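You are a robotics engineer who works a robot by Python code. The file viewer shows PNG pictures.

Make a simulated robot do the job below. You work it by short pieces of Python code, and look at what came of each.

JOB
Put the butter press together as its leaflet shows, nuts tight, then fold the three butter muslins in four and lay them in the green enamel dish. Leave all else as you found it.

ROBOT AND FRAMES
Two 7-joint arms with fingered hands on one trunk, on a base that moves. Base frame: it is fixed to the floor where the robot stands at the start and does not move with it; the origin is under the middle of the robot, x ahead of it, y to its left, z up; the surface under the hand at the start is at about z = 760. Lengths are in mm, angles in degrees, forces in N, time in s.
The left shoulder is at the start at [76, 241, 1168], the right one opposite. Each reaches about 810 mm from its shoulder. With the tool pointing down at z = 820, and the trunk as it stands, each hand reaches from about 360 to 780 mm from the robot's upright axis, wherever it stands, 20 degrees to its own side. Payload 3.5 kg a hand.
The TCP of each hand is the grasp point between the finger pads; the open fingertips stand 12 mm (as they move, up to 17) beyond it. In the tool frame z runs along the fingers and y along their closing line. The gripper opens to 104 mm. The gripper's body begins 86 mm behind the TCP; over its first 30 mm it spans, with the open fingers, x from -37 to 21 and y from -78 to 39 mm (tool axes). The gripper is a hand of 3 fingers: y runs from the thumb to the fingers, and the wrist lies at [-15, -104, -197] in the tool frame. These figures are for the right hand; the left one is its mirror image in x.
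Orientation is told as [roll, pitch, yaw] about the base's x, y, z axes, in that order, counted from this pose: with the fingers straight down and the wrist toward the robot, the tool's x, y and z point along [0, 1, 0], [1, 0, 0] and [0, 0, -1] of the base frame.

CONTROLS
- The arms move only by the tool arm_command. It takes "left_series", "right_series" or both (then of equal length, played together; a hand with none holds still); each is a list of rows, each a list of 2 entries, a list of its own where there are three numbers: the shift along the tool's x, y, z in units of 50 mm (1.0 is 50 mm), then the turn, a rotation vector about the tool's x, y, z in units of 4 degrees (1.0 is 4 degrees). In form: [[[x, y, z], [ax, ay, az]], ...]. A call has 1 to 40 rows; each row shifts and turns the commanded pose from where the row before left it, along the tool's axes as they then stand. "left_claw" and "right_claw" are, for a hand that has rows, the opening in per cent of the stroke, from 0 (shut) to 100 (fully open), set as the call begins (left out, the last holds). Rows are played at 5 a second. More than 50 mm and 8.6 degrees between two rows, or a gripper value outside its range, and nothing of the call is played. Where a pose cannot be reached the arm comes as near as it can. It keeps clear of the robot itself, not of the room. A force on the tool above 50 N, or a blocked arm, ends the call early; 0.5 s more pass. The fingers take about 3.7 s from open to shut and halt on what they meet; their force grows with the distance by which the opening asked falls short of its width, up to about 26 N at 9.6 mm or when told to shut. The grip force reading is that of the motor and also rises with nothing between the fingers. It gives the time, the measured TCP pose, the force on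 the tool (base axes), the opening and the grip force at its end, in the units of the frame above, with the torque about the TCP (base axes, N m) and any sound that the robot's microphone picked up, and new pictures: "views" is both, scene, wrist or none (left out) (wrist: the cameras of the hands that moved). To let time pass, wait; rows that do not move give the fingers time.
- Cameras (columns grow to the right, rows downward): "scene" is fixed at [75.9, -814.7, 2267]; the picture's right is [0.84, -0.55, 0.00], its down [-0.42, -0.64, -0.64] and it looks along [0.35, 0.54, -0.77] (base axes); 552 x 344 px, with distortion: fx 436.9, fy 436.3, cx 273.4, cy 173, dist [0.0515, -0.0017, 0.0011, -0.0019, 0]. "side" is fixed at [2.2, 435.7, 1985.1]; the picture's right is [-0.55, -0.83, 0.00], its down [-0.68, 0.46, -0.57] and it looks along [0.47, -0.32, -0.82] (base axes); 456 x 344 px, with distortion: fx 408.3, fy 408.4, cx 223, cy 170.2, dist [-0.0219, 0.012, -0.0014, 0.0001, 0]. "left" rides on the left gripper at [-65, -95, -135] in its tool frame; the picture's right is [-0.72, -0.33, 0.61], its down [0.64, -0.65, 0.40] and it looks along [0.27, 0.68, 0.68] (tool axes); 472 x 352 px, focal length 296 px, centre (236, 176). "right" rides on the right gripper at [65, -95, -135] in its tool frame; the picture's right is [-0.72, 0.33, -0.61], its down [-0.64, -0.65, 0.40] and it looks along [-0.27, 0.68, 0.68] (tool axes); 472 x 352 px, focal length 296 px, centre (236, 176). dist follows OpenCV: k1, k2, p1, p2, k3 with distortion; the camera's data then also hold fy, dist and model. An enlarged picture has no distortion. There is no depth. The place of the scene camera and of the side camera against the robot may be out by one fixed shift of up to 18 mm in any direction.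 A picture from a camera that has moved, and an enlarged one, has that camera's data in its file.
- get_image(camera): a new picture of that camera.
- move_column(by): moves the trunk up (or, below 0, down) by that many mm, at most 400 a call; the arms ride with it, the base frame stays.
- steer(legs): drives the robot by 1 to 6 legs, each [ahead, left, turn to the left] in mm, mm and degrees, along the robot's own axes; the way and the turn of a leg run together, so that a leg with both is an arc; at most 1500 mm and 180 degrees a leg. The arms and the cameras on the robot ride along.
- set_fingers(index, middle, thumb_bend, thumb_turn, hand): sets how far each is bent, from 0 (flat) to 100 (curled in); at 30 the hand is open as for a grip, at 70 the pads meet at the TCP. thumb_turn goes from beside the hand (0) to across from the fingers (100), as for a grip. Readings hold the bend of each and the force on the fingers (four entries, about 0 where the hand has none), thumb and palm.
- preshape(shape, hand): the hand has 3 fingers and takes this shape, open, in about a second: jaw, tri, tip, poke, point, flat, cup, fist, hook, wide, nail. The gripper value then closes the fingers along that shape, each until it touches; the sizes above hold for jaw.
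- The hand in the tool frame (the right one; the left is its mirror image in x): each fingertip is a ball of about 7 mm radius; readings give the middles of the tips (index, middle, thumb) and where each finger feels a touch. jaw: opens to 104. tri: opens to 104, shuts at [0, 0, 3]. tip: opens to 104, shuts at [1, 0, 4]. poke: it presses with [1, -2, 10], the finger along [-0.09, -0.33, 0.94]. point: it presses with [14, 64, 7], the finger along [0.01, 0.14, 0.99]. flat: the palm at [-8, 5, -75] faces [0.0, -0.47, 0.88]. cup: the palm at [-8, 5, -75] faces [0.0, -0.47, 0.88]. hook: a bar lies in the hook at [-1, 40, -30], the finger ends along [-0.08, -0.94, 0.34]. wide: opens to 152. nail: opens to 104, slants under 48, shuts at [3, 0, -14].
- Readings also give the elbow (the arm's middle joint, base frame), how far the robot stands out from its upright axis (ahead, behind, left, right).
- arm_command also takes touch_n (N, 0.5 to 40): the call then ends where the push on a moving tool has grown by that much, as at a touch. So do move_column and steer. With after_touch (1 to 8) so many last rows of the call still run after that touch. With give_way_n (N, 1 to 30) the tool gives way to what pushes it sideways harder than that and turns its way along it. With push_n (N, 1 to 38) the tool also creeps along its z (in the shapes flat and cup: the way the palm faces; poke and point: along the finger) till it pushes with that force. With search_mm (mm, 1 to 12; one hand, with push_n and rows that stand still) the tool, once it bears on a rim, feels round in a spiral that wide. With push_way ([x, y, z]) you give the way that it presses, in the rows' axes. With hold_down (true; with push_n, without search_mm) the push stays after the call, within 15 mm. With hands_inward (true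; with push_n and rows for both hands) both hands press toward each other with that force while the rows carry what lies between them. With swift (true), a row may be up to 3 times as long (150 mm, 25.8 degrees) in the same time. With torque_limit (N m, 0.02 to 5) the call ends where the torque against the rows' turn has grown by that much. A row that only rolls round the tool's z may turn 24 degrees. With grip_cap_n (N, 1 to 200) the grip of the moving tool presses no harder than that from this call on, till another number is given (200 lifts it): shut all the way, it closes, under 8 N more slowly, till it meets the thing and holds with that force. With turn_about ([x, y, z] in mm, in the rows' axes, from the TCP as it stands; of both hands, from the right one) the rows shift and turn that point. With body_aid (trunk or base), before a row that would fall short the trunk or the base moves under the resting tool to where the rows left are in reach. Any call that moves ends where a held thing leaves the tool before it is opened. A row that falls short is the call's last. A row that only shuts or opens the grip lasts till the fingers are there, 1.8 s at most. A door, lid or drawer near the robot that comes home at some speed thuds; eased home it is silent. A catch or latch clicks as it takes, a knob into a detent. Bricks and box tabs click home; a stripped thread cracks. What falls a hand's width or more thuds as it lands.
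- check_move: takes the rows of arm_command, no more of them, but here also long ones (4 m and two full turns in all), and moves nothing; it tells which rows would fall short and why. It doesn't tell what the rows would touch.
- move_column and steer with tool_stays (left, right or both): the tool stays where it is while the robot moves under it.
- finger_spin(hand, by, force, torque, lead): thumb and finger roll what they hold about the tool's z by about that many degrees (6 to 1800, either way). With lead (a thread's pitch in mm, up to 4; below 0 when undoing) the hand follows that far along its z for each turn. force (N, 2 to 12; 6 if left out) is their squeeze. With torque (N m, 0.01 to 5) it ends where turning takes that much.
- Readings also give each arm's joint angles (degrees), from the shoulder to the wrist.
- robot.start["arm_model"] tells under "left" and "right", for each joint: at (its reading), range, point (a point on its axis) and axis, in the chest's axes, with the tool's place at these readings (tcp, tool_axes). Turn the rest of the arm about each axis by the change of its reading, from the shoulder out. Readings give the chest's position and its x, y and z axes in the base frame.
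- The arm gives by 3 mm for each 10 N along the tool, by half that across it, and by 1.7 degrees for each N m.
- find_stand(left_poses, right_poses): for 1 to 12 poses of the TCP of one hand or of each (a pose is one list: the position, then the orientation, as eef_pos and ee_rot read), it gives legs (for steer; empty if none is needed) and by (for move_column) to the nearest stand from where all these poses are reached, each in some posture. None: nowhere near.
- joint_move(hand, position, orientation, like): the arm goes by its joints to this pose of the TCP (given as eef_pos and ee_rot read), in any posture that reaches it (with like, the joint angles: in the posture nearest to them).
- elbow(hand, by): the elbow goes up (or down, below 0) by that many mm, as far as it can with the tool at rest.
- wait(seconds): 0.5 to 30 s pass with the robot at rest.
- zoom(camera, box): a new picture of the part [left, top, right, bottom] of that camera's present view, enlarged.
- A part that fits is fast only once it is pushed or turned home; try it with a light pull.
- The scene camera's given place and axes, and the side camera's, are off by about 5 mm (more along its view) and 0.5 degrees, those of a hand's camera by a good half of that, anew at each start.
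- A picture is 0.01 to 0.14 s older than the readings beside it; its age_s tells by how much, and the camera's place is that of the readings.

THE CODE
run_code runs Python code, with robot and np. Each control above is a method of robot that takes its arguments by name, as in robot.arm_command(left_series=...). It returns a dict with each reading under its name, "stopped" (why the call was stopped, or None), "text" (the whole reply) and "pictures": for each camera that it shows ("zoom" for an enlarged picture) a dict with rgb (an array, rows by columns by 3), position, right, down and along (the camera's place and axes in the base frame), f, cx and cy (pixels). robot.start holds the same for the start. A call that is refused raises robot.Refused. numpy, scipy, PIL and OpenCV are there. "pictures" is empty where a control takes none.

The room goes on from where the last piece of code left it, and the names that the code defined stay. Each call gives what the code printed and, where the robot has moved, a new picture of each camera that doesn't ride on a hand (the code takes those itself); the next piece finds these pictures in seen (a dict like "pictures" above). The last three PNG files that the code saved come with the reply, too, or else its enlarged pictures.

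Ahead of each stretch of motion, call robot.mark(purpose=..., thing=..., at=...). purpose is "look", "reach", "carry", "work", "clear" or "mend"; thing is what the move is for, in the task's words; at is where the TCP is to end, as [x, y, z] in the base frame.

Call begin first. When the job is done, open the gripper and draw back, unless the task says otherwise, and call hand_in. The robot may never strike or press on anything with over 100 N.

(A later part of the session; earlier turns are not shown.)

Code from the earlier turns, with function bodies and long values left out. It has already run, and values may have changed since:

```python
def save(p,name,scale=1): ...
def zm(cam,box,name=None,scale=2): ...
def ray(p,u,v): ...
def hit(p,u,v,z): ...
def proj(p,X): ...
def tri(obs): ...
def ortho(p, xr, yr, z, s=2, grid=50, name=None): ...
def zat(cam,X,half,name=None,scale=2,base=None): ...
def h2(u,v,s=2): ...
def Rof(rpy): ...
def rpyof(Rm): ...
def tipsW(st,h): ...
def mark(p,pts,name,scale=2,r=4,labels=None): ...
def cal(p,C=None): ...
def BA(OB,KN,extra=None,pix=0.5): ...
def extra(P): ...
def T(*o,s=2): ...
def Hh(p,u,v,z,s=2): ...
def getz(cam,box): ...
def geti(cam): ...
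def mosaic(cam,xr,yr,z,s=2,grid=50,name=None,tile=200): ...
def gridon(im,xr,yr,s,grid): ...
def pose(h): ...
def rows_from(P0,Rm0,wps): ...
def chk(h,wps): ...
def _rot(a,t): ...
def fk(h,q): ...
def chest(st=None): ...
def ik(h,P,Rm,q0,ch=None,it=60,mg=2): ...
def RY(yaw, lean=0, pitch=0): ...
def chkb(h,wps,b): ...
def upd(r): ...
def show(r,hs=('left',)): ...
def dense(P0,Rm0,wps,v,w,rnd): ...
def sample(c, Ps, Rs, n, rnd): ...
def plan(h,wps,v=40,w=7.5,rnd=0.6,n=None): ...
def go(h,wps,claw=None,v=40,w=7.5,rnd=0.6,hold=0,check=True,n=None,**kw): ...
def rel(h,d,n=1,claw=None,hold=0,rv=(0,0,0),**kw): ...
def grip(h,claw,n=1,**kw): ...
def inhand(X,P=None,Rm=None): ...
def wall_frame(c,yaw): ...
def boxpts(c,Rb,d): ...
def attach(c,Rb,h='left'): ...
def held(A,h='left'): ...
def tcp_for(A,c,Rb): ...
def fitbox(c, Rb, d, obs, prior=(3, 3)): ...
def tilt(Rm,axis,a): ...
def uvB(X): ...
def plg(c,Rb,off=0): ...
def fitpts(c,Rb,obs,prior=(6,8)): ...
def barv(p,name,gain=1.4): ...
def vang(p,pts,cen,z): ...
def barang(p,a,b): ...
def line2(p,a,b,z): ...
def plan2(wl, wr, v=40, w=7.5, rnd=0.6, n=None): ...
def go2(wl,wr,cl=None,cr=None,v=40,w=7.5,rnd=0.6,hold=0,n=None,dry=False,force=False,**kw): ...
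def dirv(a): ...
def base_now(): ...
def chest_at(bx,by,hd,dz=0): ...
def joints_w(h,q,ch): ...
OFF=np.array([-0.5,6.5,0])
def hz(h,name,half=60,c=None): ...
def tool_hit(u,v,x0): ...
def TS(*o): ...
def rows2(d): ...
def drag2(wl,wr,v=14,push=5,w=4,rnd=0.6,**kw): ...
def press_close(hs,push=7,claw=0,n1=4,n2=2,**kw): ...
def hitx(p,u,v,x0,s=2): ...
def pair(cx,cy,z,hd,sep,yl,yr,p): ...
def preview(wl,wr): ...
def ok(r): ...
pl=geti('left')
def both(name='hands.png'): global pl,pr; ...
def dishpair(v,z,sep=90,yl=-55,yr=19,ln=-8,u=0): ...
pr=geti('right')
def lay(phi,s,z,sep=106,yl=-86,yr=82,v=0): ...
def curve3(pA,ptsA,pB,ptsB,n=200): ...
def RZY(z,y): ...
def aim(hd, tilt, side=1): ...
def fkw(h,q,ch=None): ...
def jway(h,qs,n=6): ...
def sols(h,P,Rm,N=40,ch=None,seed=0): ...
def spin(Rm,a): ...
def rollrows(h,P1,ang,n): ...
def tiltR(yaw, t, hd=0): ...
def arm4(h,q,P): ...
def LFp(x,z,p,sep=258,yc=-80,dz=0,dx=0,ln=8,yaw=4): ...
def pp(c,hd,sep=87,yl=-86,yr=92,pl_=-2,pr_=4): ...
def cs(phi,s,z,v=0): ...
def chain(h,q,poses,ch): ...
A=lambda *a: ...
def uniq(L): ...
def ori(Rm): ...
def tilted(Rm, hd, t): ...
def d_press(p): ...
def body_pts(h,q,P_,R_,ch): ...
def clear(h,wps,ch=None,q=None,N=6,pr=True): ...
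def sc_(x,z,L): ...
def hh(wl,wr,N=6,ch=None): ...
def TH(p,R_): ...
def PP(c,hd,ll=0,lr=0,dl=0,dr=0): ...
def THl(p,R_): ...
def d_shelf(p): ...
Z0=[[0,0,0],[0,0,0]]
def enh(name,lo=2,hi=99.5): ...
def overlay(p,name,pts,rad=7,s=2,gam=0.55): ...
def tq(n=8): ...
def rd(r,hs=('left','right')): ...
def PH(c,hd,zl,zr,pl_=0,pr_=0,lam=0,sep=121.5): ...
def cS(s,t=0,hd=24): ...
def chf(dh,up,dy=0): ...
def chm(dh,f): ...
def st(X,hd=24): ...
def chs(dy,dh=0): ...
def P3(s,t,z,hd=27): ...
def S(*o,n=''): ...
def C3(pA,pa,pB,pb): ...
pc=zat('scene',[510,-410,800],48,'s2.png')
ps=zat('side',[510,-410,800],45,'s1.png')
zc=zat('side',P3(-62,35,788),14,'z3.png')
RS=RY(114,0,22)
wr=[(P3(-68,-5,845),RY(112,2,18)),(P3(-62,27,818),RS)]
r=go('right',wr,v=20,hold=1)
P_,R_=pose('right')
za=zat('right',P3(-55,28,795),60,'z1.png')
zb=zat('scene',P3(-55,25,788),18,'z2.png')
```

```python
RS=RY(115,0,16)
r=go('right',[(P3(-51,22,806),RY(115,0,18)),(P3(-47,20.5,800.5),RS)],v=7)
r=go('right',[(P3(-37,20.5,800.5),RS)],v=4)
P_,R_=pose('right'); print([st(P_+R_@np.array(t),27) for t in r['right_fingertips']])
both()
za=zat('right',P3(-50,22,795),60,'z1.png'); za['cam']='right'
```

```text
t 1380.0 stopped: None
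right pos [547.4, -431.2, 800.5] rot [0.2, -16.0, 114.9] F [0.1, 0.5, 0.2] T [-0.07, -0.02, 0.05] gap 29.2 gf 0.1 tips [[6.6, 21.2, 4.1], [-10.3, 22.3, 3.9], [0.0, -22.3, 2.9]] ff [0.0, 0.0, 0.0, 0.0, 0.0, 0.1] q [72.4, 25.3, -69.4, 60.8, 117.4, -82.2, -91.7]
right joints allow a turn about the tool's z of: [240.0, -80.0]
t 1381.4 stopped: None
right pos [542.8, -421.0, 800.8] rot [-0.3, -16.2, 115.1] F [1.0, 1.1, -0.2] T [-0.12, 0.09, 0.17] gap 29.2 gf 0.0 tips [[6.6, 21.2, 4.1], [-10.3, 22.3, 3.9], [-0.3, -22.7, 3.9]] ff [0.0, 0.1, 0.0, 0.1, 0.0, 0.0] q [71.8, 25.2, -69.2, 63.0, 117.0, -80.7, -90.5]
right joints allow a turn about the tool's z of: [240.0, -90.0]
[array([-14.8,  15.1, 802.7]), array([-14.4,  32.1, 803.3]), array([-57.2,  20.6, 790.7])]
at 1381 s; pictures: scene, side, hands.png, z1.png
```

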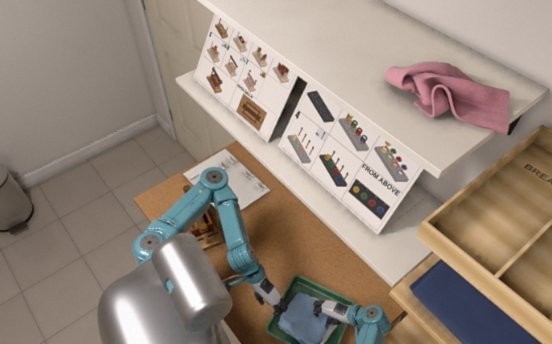

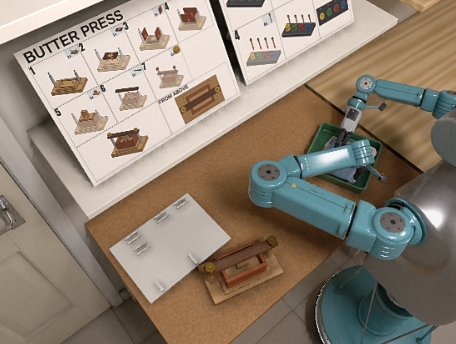

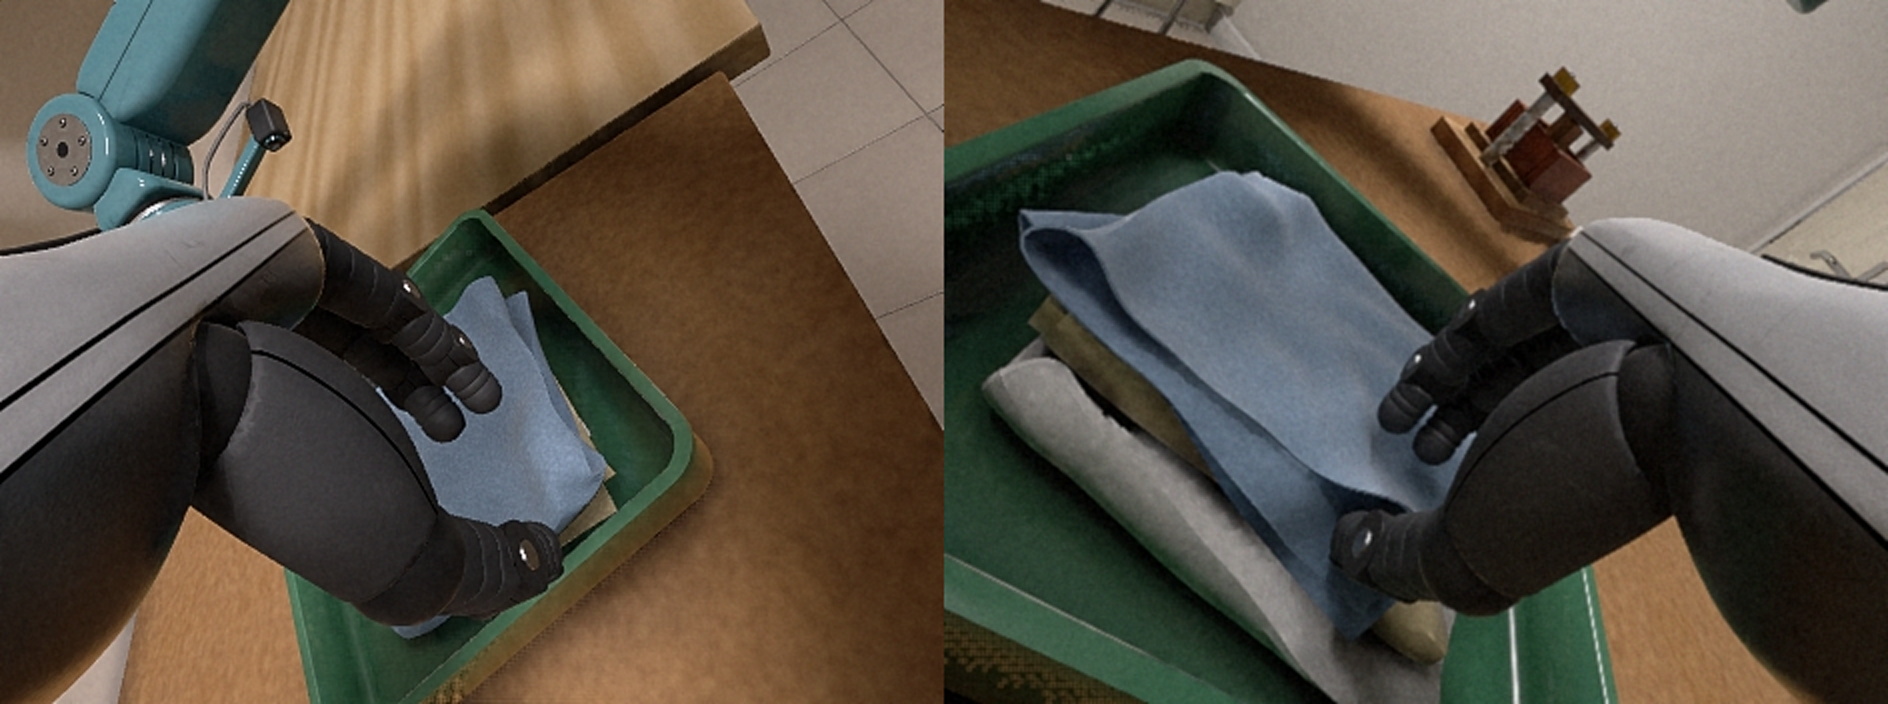

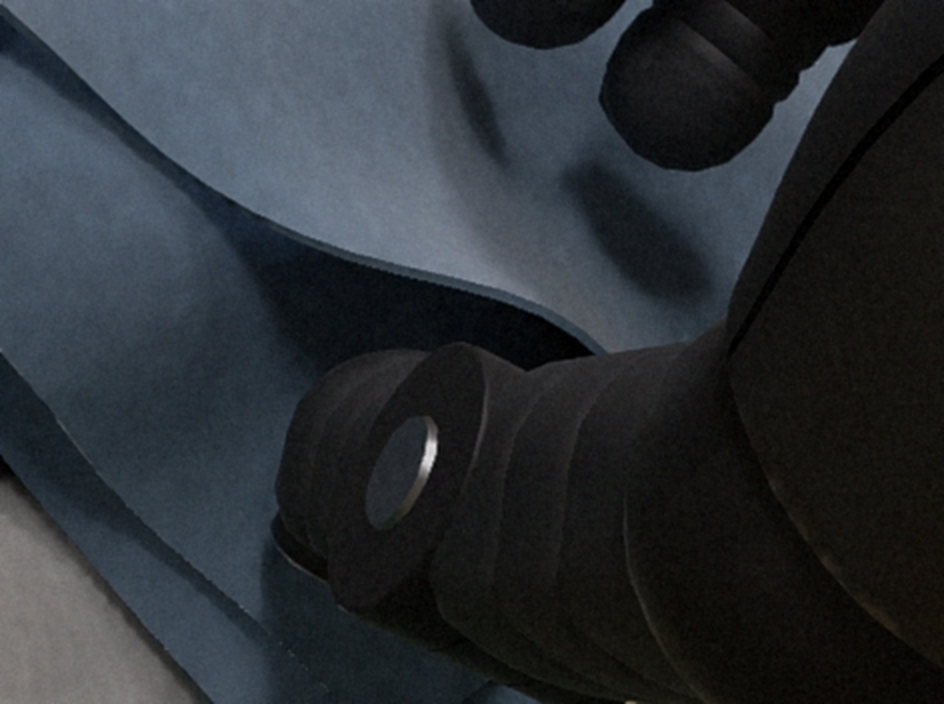

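```python
zb=zat('scene',P3(-50,25,788),22,'z2.png'); zb['cam']='scene'
pc=zat('scene',[510,-410,800],48,'s2.png'); pc['cam']='scene'
ps=zat('side',[510,-410,800],45,'s1.png'); ps['cam']='side'
```

```text
at 1381 s; pictures: z2.png, s2.png, s1.png
```

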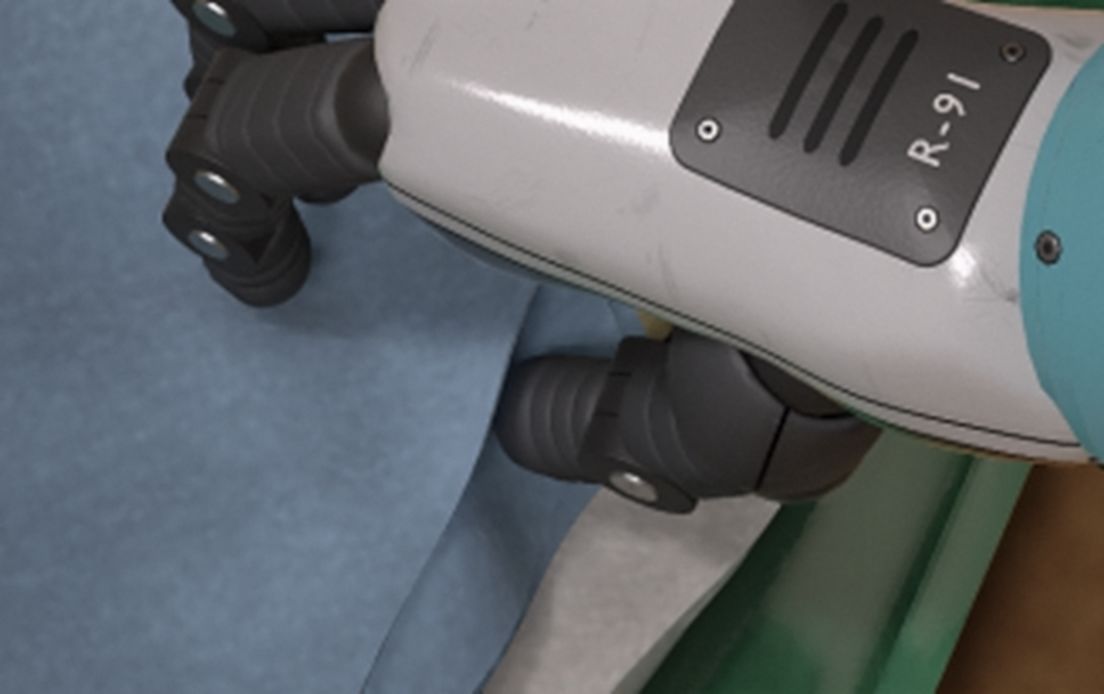

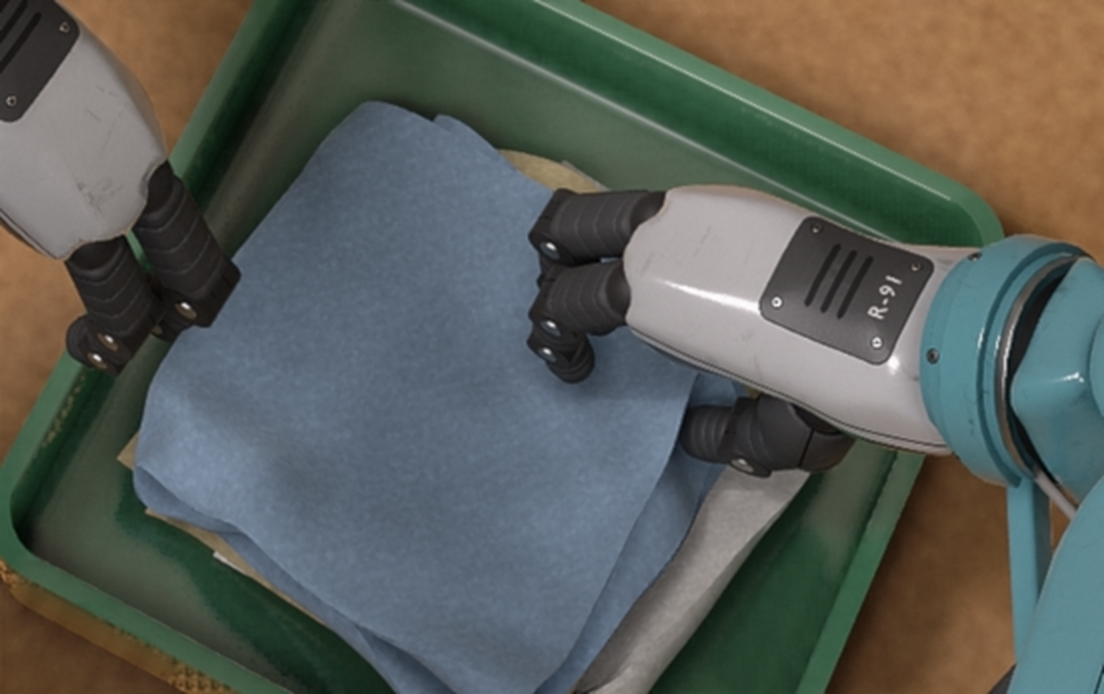

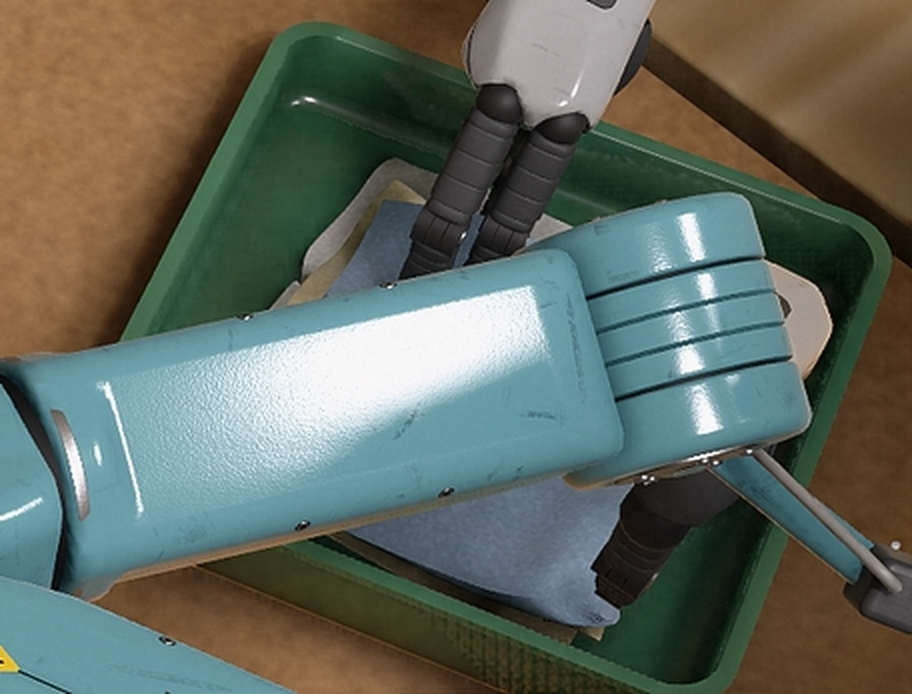

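```python
robot.mark(purpose='work',thing='blue butter muslin',at=list(P3(-56,12,803)))
RS=RY(115,0,1)
r=go('right',[(P3(-35.5,20.5,795),RS)],v=5,w=5)
r=go('right',[(P3(-44.5,20,795),RS)],claw=12,v=3,hold=1)
P_,R_=pose('right'); print([st(P_+R_@np.array(t),27) for t in r['right_fingertips']])
both()
za=zat('right',P3(-50,22,795),60,'z1.png'); za['cam']='right'
pc=zat('scene',[510,-410,800],48,'s2.png'); pc['cam']='scene'
```

```text
t 1382.8 stopped: None
right pos [541.5, -419.8, 795.1] rot [-0.1, -1.0, 115.1] F [-0.1, 0.2, 0.2] T [-0.04, -0.04, 0.03] gap 29.2 gf 0.0 tips [[6.6, 21.2, 4.1], [-10.4, 20.9, 3.9], [-0.3, -22.7, 3.9]] ff [0.1, 0.0, 0.0, 0.0, 0.0, 0.0] q [77.2, 26.1, -77.3, 73.8, 106.1, -74.9, -77.7]
right joints allow a turn about the tool's z of: [220.0, -110.0]
t 1385.1 stopped: None
right pos [545.2, -429.2, 795.0] rot [0.3, -0.8, 115.1] F [0.4, 0.0, 0.5] T [-0.01, 0.04, 0.05] gap 6.1 gf 0.6 tips [[6.0, 11.0, 4.0], [-11.3, 9.2, 4.6], [-0.3, -11.2, 3.1]] ff [0.0, 0.0, 0.0, 0.1, 0.0, 0.1] q [77.3, 26.4, -77.0, 72.4, 106.5, -76.2, -78.9]
right joints allow a turn about the tool's z of: [220.0, -100.0]
[array([-33.7,  13.8, 791.2]), array([-36. ,  31. , 790.5]), array([-56.1,  19.3, 791.7])]
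at 1385 s; pictures: scene, side, hands.png, z1.png, s2.png
```

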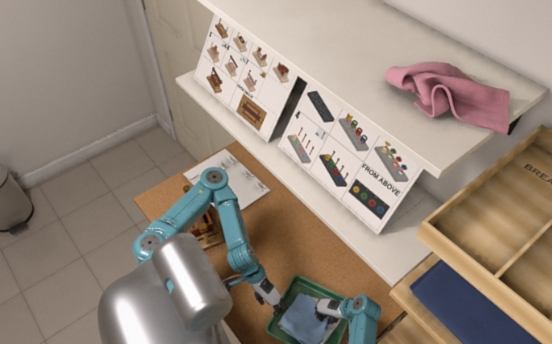

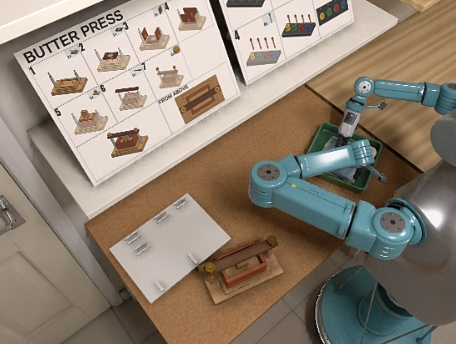

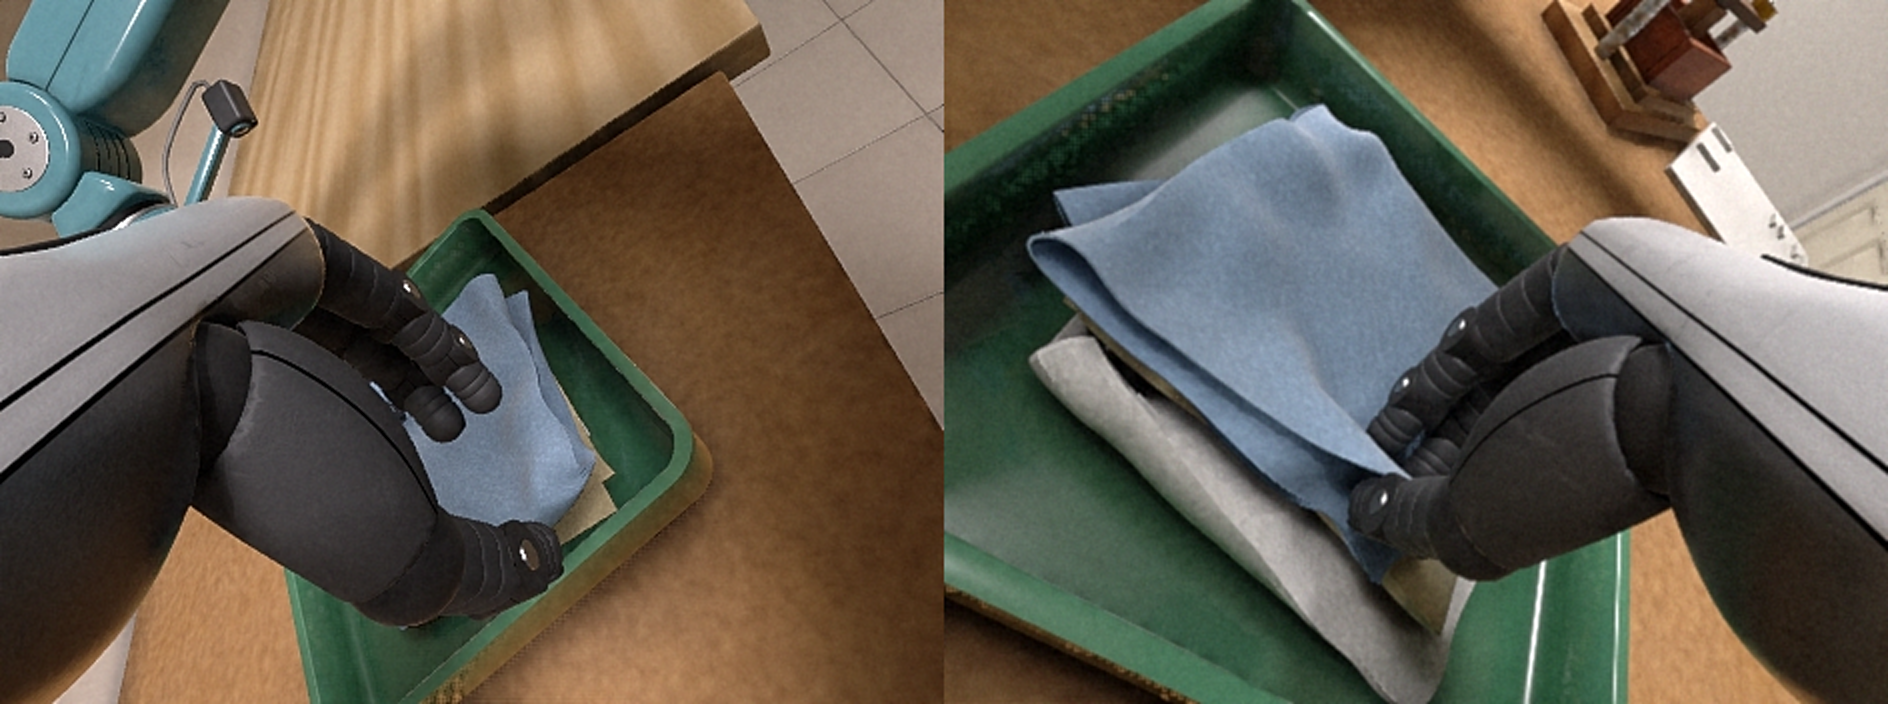

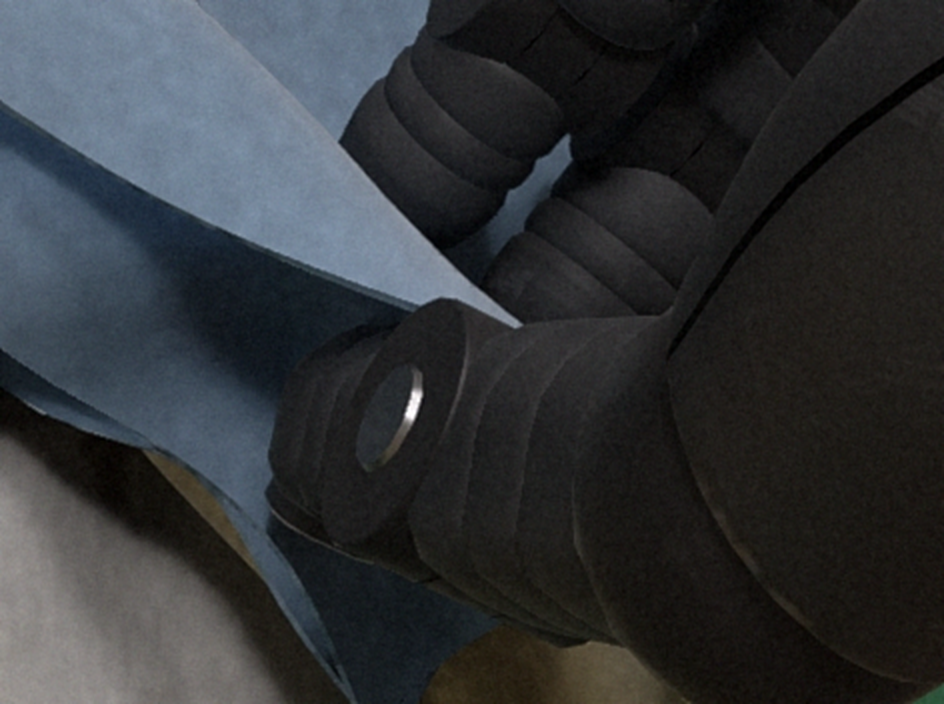

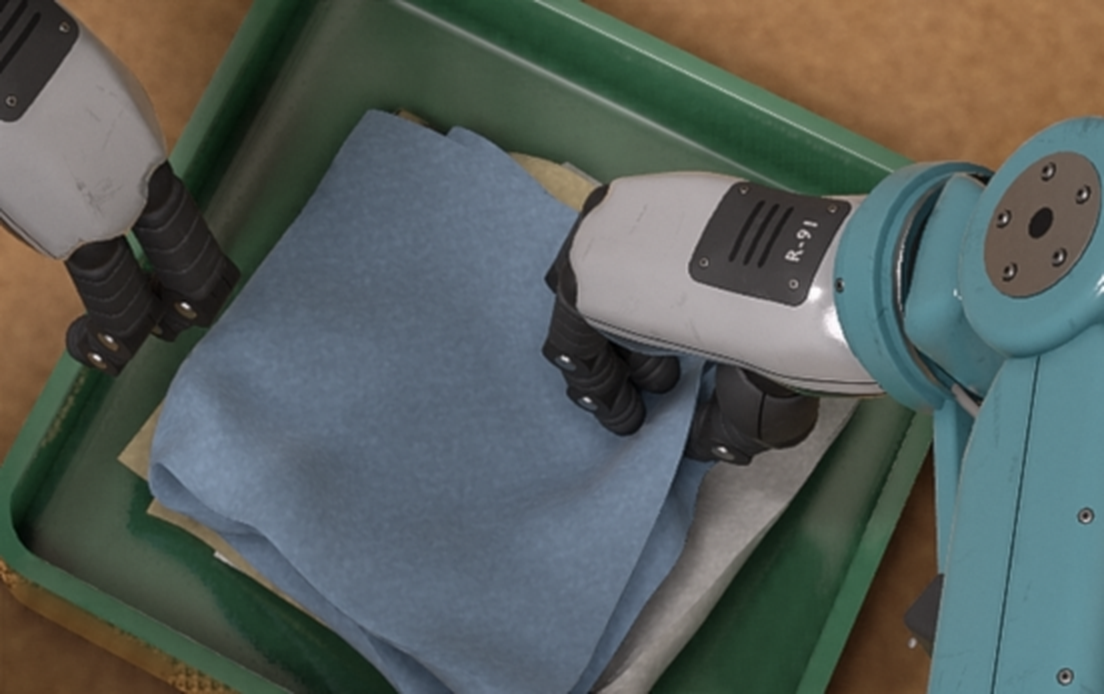

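```python
r=go('right',[(P3(-46,20,801),RS)],v=3)
r=robot.arm_command(right_series=[Z0]*4,right_claw=0); upd(r); rd(r,('right',))
r=go('right',[(P3(-47,16,808),RY(113,0,8))],v=5,hold=1)
both()
za=zat('right',P3(-55,25,795),65,'z1.png'); za['cam']='right'
pc=zat('scene',[510,-410,800],48,'s2.png'); pc['cam']='scene'
ps=zat('side',P3(-55,35,790),20,'s1.png'); ps['cam']='side'
```

```text
t 1386.9 stopped: stopped in row 5 (right hand): the held thing left the tool; the commanded pose is now the measured one
right pos [546.3, -429.5, 800.7] rot [-0.2, -1.1, 115.1] F [0.1, 0.1, 0.0] T [-0.01, 0.0, 0.03] gap 11.2 gf 0.2 tips [[5.8, 13.2, 3.2], [-10.4, 13.5, 4.6], [-0.5, -13.1, 2.5]] ff [0.1, 0.1, 0.0, 0.0, 0.1, 0.0] q [77.6, 26.8, -76.5, 73.0, 106.7, -76.3, -78.8]
right joints allow a turn about the tool's z of: [220.0, -100.0] | stopped in row 5 (right hand): the held thing left the tool; the commanded pose is now the measured one
right [546.3, -429.5, 800.6] [-0.1, -1.1, 115.1] [-0.2, 0.0, -0.5] [0.05, -0.02, 0.01] 0.0 11.8 [[5.6, 0.4, 3.0], [-10.9, 2.8, 4.6], [-4.7, -5.4, 4.6]] None
t 1390.4 stopped: None
right pos [543.4, -432.5, 808.0] rot [0.0, -7.8, 113.0] F [0.3, 0.7, -0.6] T [-0.05, 0.04, 0.06] gap 0.0 gf 12.1 tips [[5.9, -0.6, 3.3], [-10.9, 2.8, 4.6], [-3.5, -6.4, 3.7]] ff [0.0, 0.1, 0.0, 0.1, 0.0, 0.1] q [75.2, 28.7, -72.9, 71.9, 111.7, -76.9, -81.4]
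right joints allow a turn about the tool's z of: [220.0, -100.0]
at 1390 s; pictures: scene, side, z1.png, s2.png, s1.png
```

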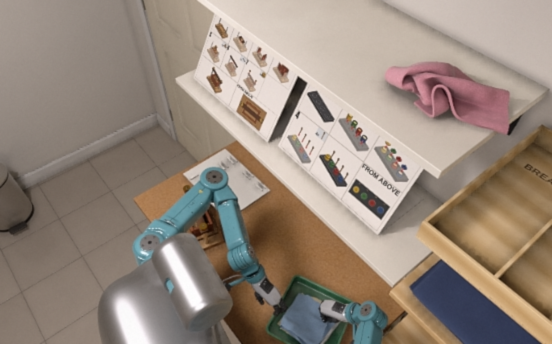

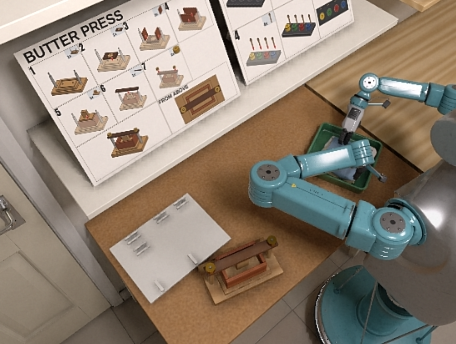

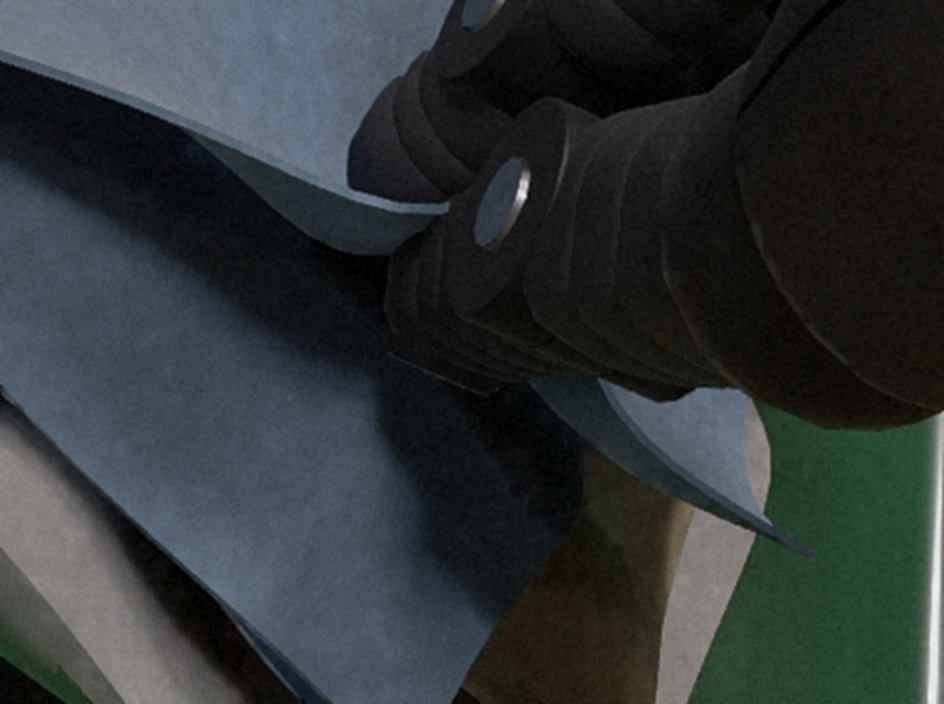

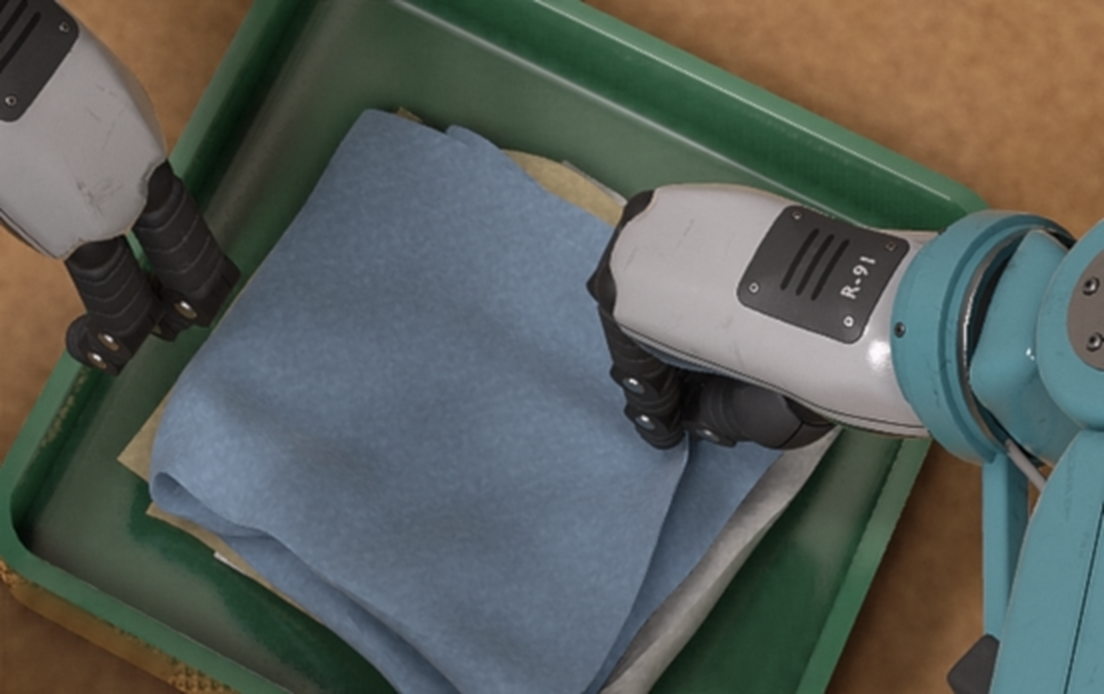

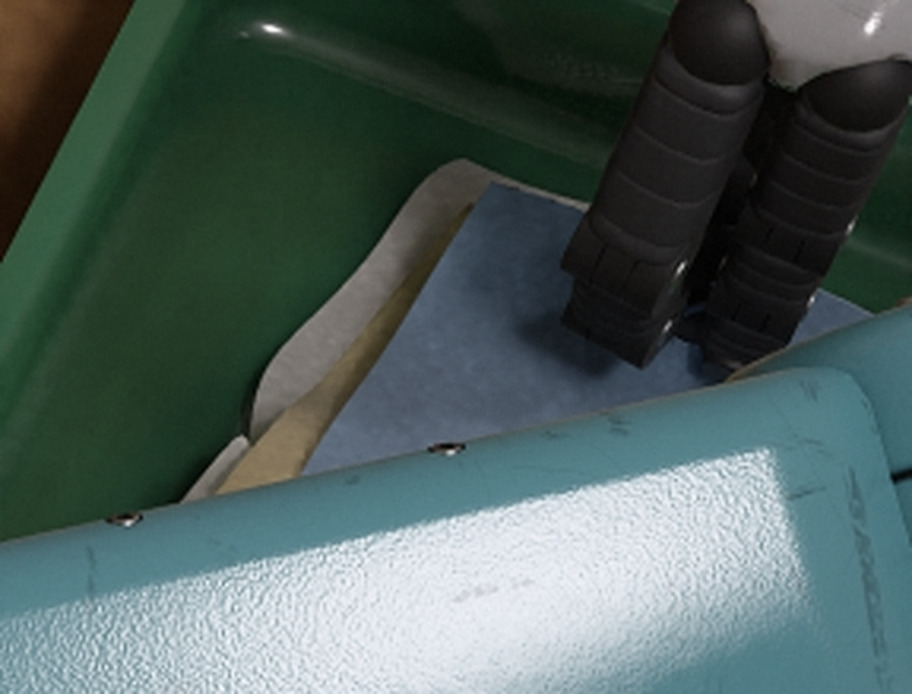

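```python
S((za,813,553),(ps,492,182),n='TR')
both()
zc=zat('left',P3(-45,-90,795),40,'z3.png'); zc['cam']='left'
```

```text
TR st [-58.4  56.9 806. ] res [0.7 0.7]
at 1390 s; pictures: hands.png, z3.png
```

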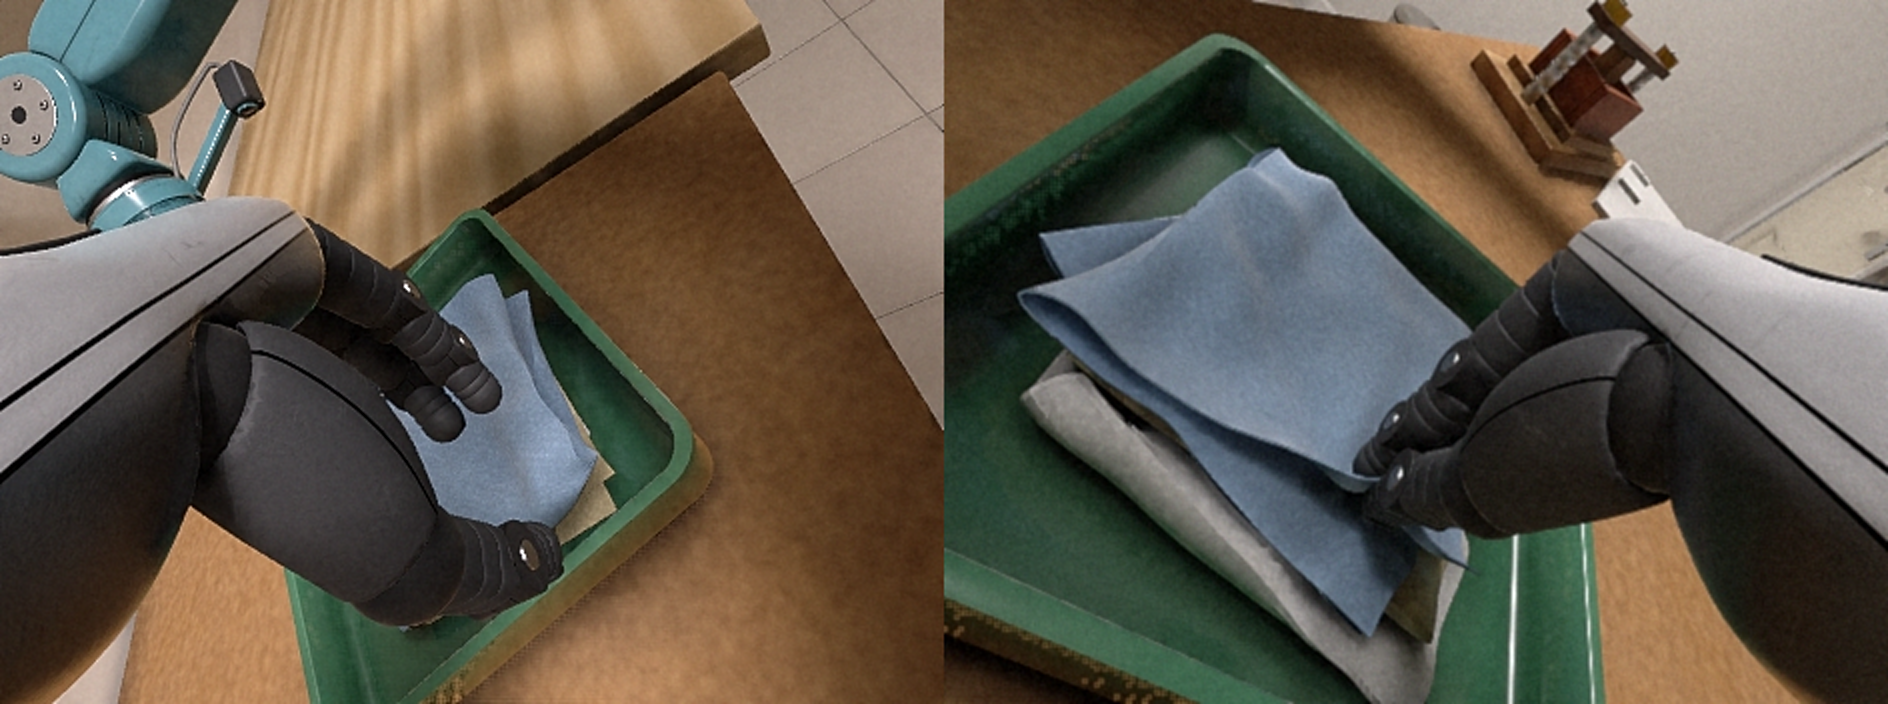

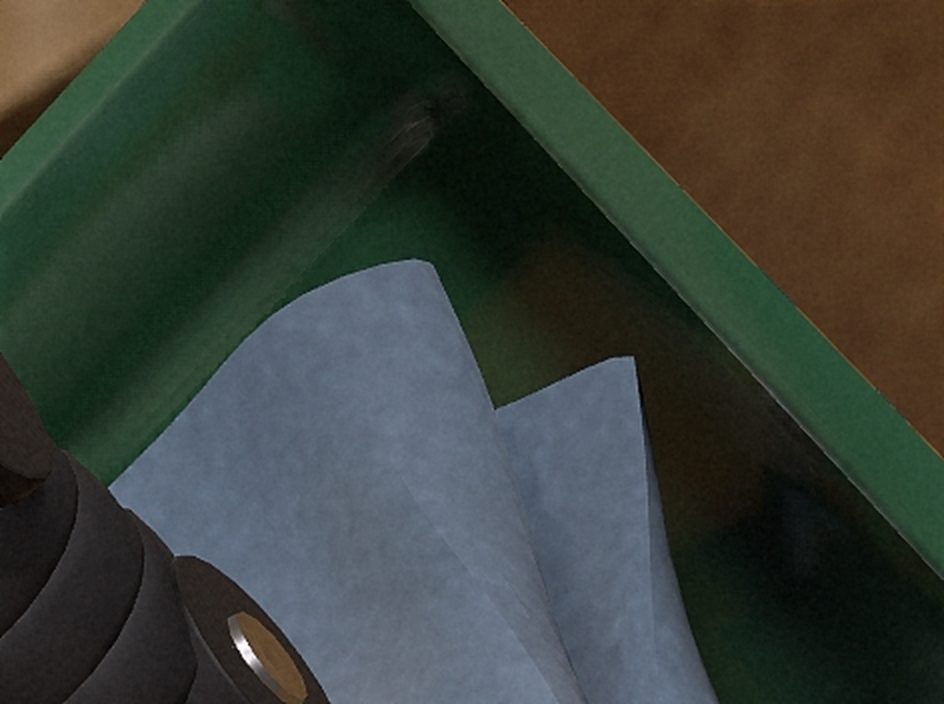

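```python
S((zc,430,262),(pr,1019-944,295),n='tubeR'); S((zc,633,356),(pr,1041-944,234),n='tubeL')
for z in (778,783,788): print(z,st(Hh(pr,1370-944,636,z),27))
print('far nose',st(Hh(pc,366,110,790)+OFF,27),'B far nose',st(Hh(pc,449,126,785)+OFF,27))
```

```text
tubeR st [-58.1 -89.2 794.6] res [0.9 0.9]
tubeL st [-33.6 -98.9 788.4] res [0.8 0.8]
778 [-78.5  41.9 778. ]
783 [-81.   38.7 783. ]
788 [-83.5  35.5 788. ]
far nose [ 75.3  59.9 790. ] B far nose [ 51.6  70.  785. ]
at 1390 s; pictures: none, as the robot has not moved
```

```python
RF=RY(105,0,14)
r=go('right',[(P3(-52,5,807),RF)],v=4,w=4)
robot.mark(purpose='clear',thing='blue butter muslin',at=list(P3(-95,-5,875)))
r=robot.arm_command(right_series=[[[0,0,-0.03],[0,0,0]]]*3+[Z0],right_claw=26); upd(r); rd(r,('right',))
r=go('right',[(P3(-66,1,816),RF),(P3(-82,-2,845),RY(105,0,12)),(P3(-100,-5,880),RY(105,0,8))],v=14,hold=1)
both()
pc=zat('scene',[510,-410,800],48,'s2.png'); pc['cam']='scene'
ps=zat('side',P3(-55,35,790),20,'s1.png'); ps['cam']='side'
```

```text
t 1391.8 stopped: None
right pos [535.6, -442.1, 807.6] rot [0.0, -14.2, 105.2] F [0.5, 0.3, -0.2] T [-0.01, 0.04, 0.08] gap 0.0 gf 11.7 tips [[4.9, 0.1, 2.8], [-10.9, 2.8, 4.6], [-3.5, -6.4, 3.7]] ff [0.0, 0.0, 0.0, 0.0, 0.1, 0.0] q [70.0, 34.7, -69.0, 76.9, 115.2, -71.3, -79.4]
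right joints allow a turn about the tool's z of: [220.0, -110.0]
right [535.7, -443.2, 811.6] [0.1, -14.3, 105.2] [0.1, 0.2, -0.3] [-0.01, 0.01, 0.04] 25.9 0.1 [[6.4, 21.4, 3.9], [-10.3, 21.1, 4.0], [-0.9, -22.1, 3.4]] None
t 1394.9 stopped: None
right pos [547.6, -489.2, 880.1] rot [-0.1, -7.8, 104.7] F [0.8, 0.1, -0.6] T [0.05, 0.12, 0.08] gap 25.9 gf 0.0 tips [[6.4, 21.4, 3.9], [-10.3, 21.1, 4.0], [-0.9, -22.1, 3.4]] ff [0.1, 0.0, 0.0, 0.1, 0.0, 0.1] q [79.5, 40.4, -68.7, 81.7, 115.0, -78.5, -72.0]
right joints allow a turn about the tool's z of: [220.0, -110.0]
at 1395 s; pictures: scene, side, hands.png, s2.png, s1.png
```

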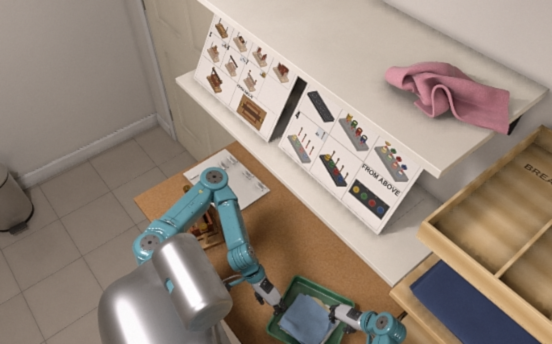

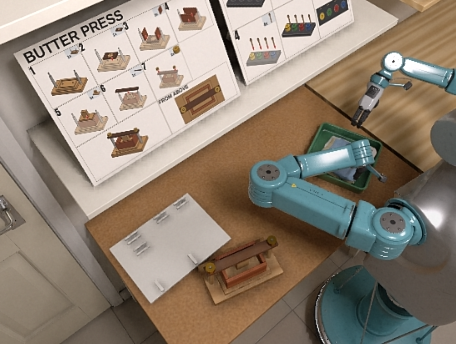

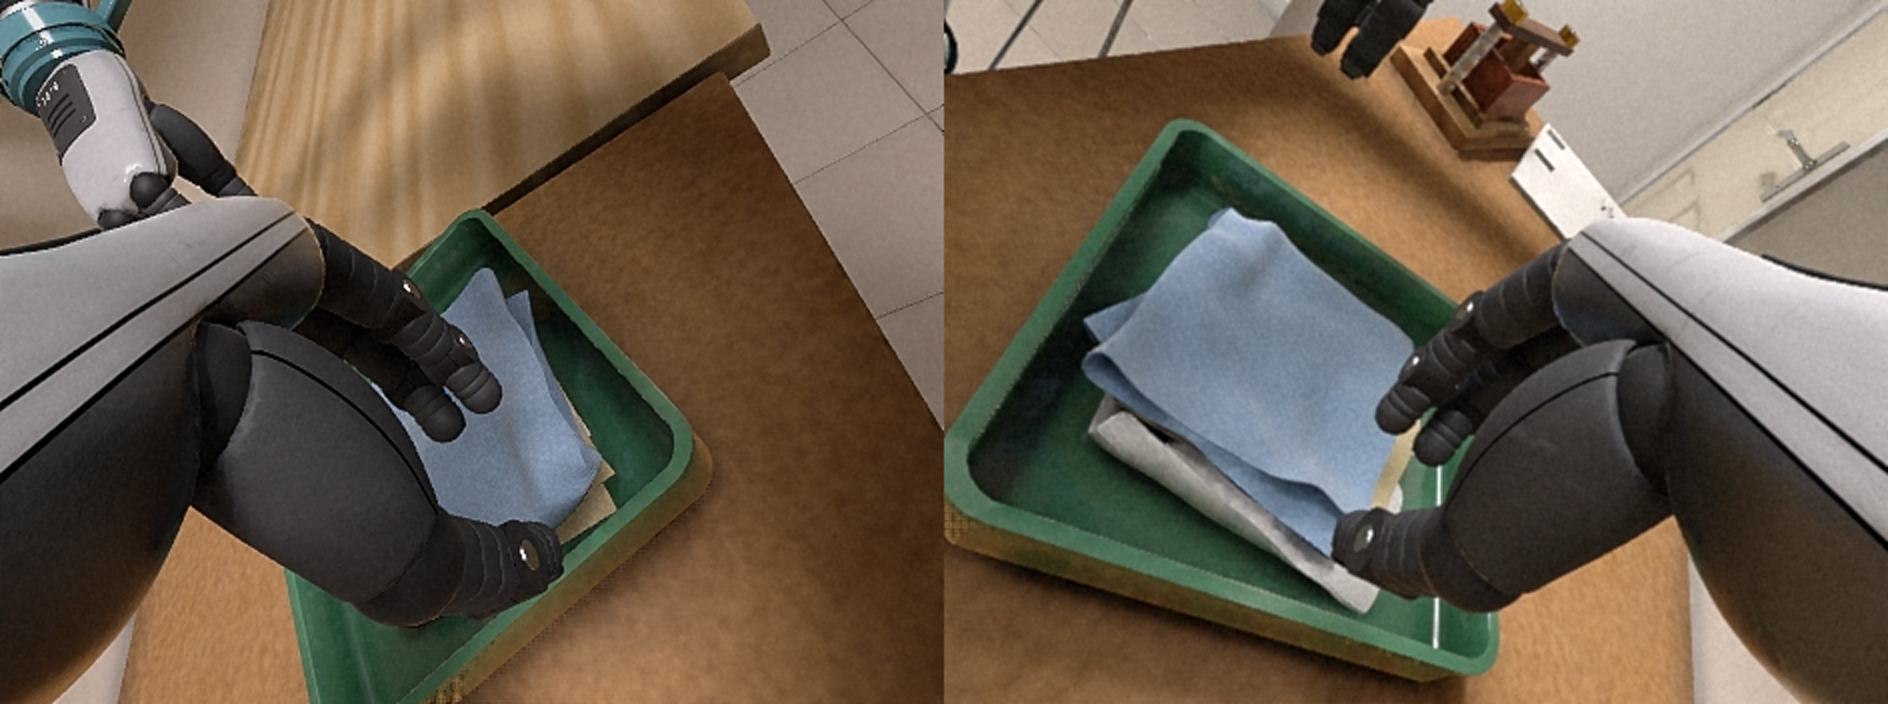

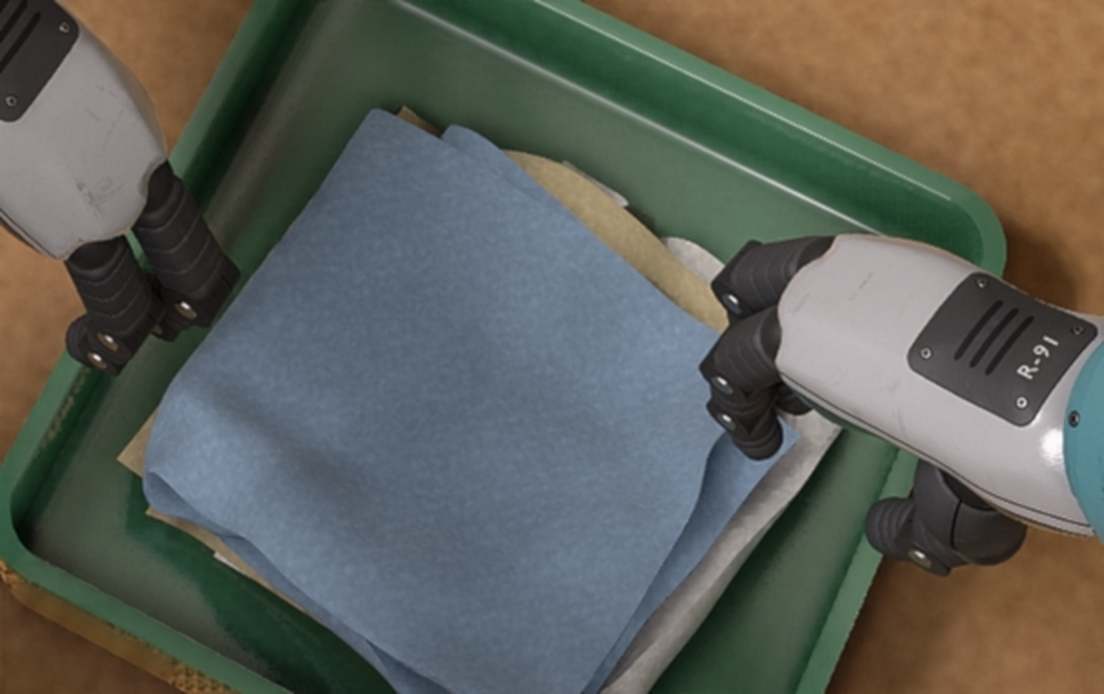

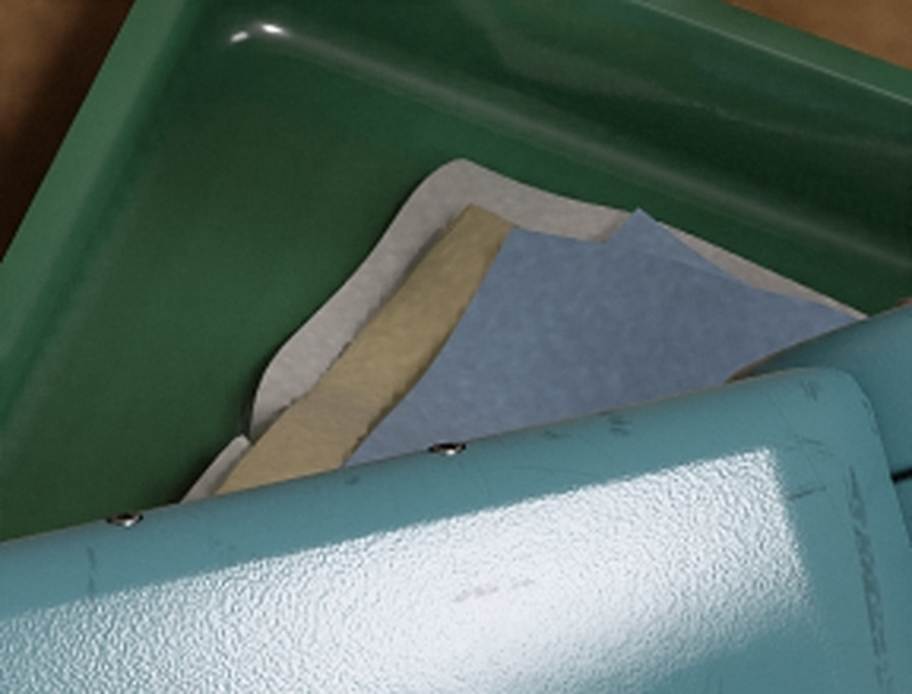

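```python
wl=[(A(392,-230,945),RY(-60,0,0)),(A(400,-70,990),RY(-48,0,0))]
wr=[(A(510,-550,915),RY(92,0,4)),(A(465,-620,945),RY(70,0,0))]
clear('left',wl); clear('right',wr); hh(wl,wr)
go2(wl,wr,v=36,dry=True)
```

```text
left {'err': (16.3, [395.0, -177.0, 960.0]), 'shelf': (99, 'elbow', [388.0, -309.0, 903.0]), 'press': (54, 'elbow', [395.0, -177.0, 960.0]), 'low': (146, 'knuckle', [388.0, -309.0, 903.0])} [ 15.  74.  20. 142.  97. -81.   5.]
right {'err': (0.0, [465.0, -620.0, 945.0]), 'shelf': (64, 'wrist', [516.0, -540.0, 909.0]), 'press': (497, 'finger', [541.0, -499.0, 886.0]), 'low': (132, 'knuckle', [541.0, -499.0, 886.0])} [ 81.  78. -65. 117. 111. -66. -38.]
hand-hand (144, 'finger', 'finger', 0, np.float64(0.17))
CHECK: ['left hand would fall short: row 3, 4, 5, 6, 7, 8, 9 (row 3: joint 4 at its end (1 is at the shoulder); short by 7.0 mm and 0.0 degrees; the last pose is in reach with the trunk moved by -50.0 mm; with body_aid the robot looks for a place from which the rows are in reach)']
at 1395 s; pictures: scene, side
```

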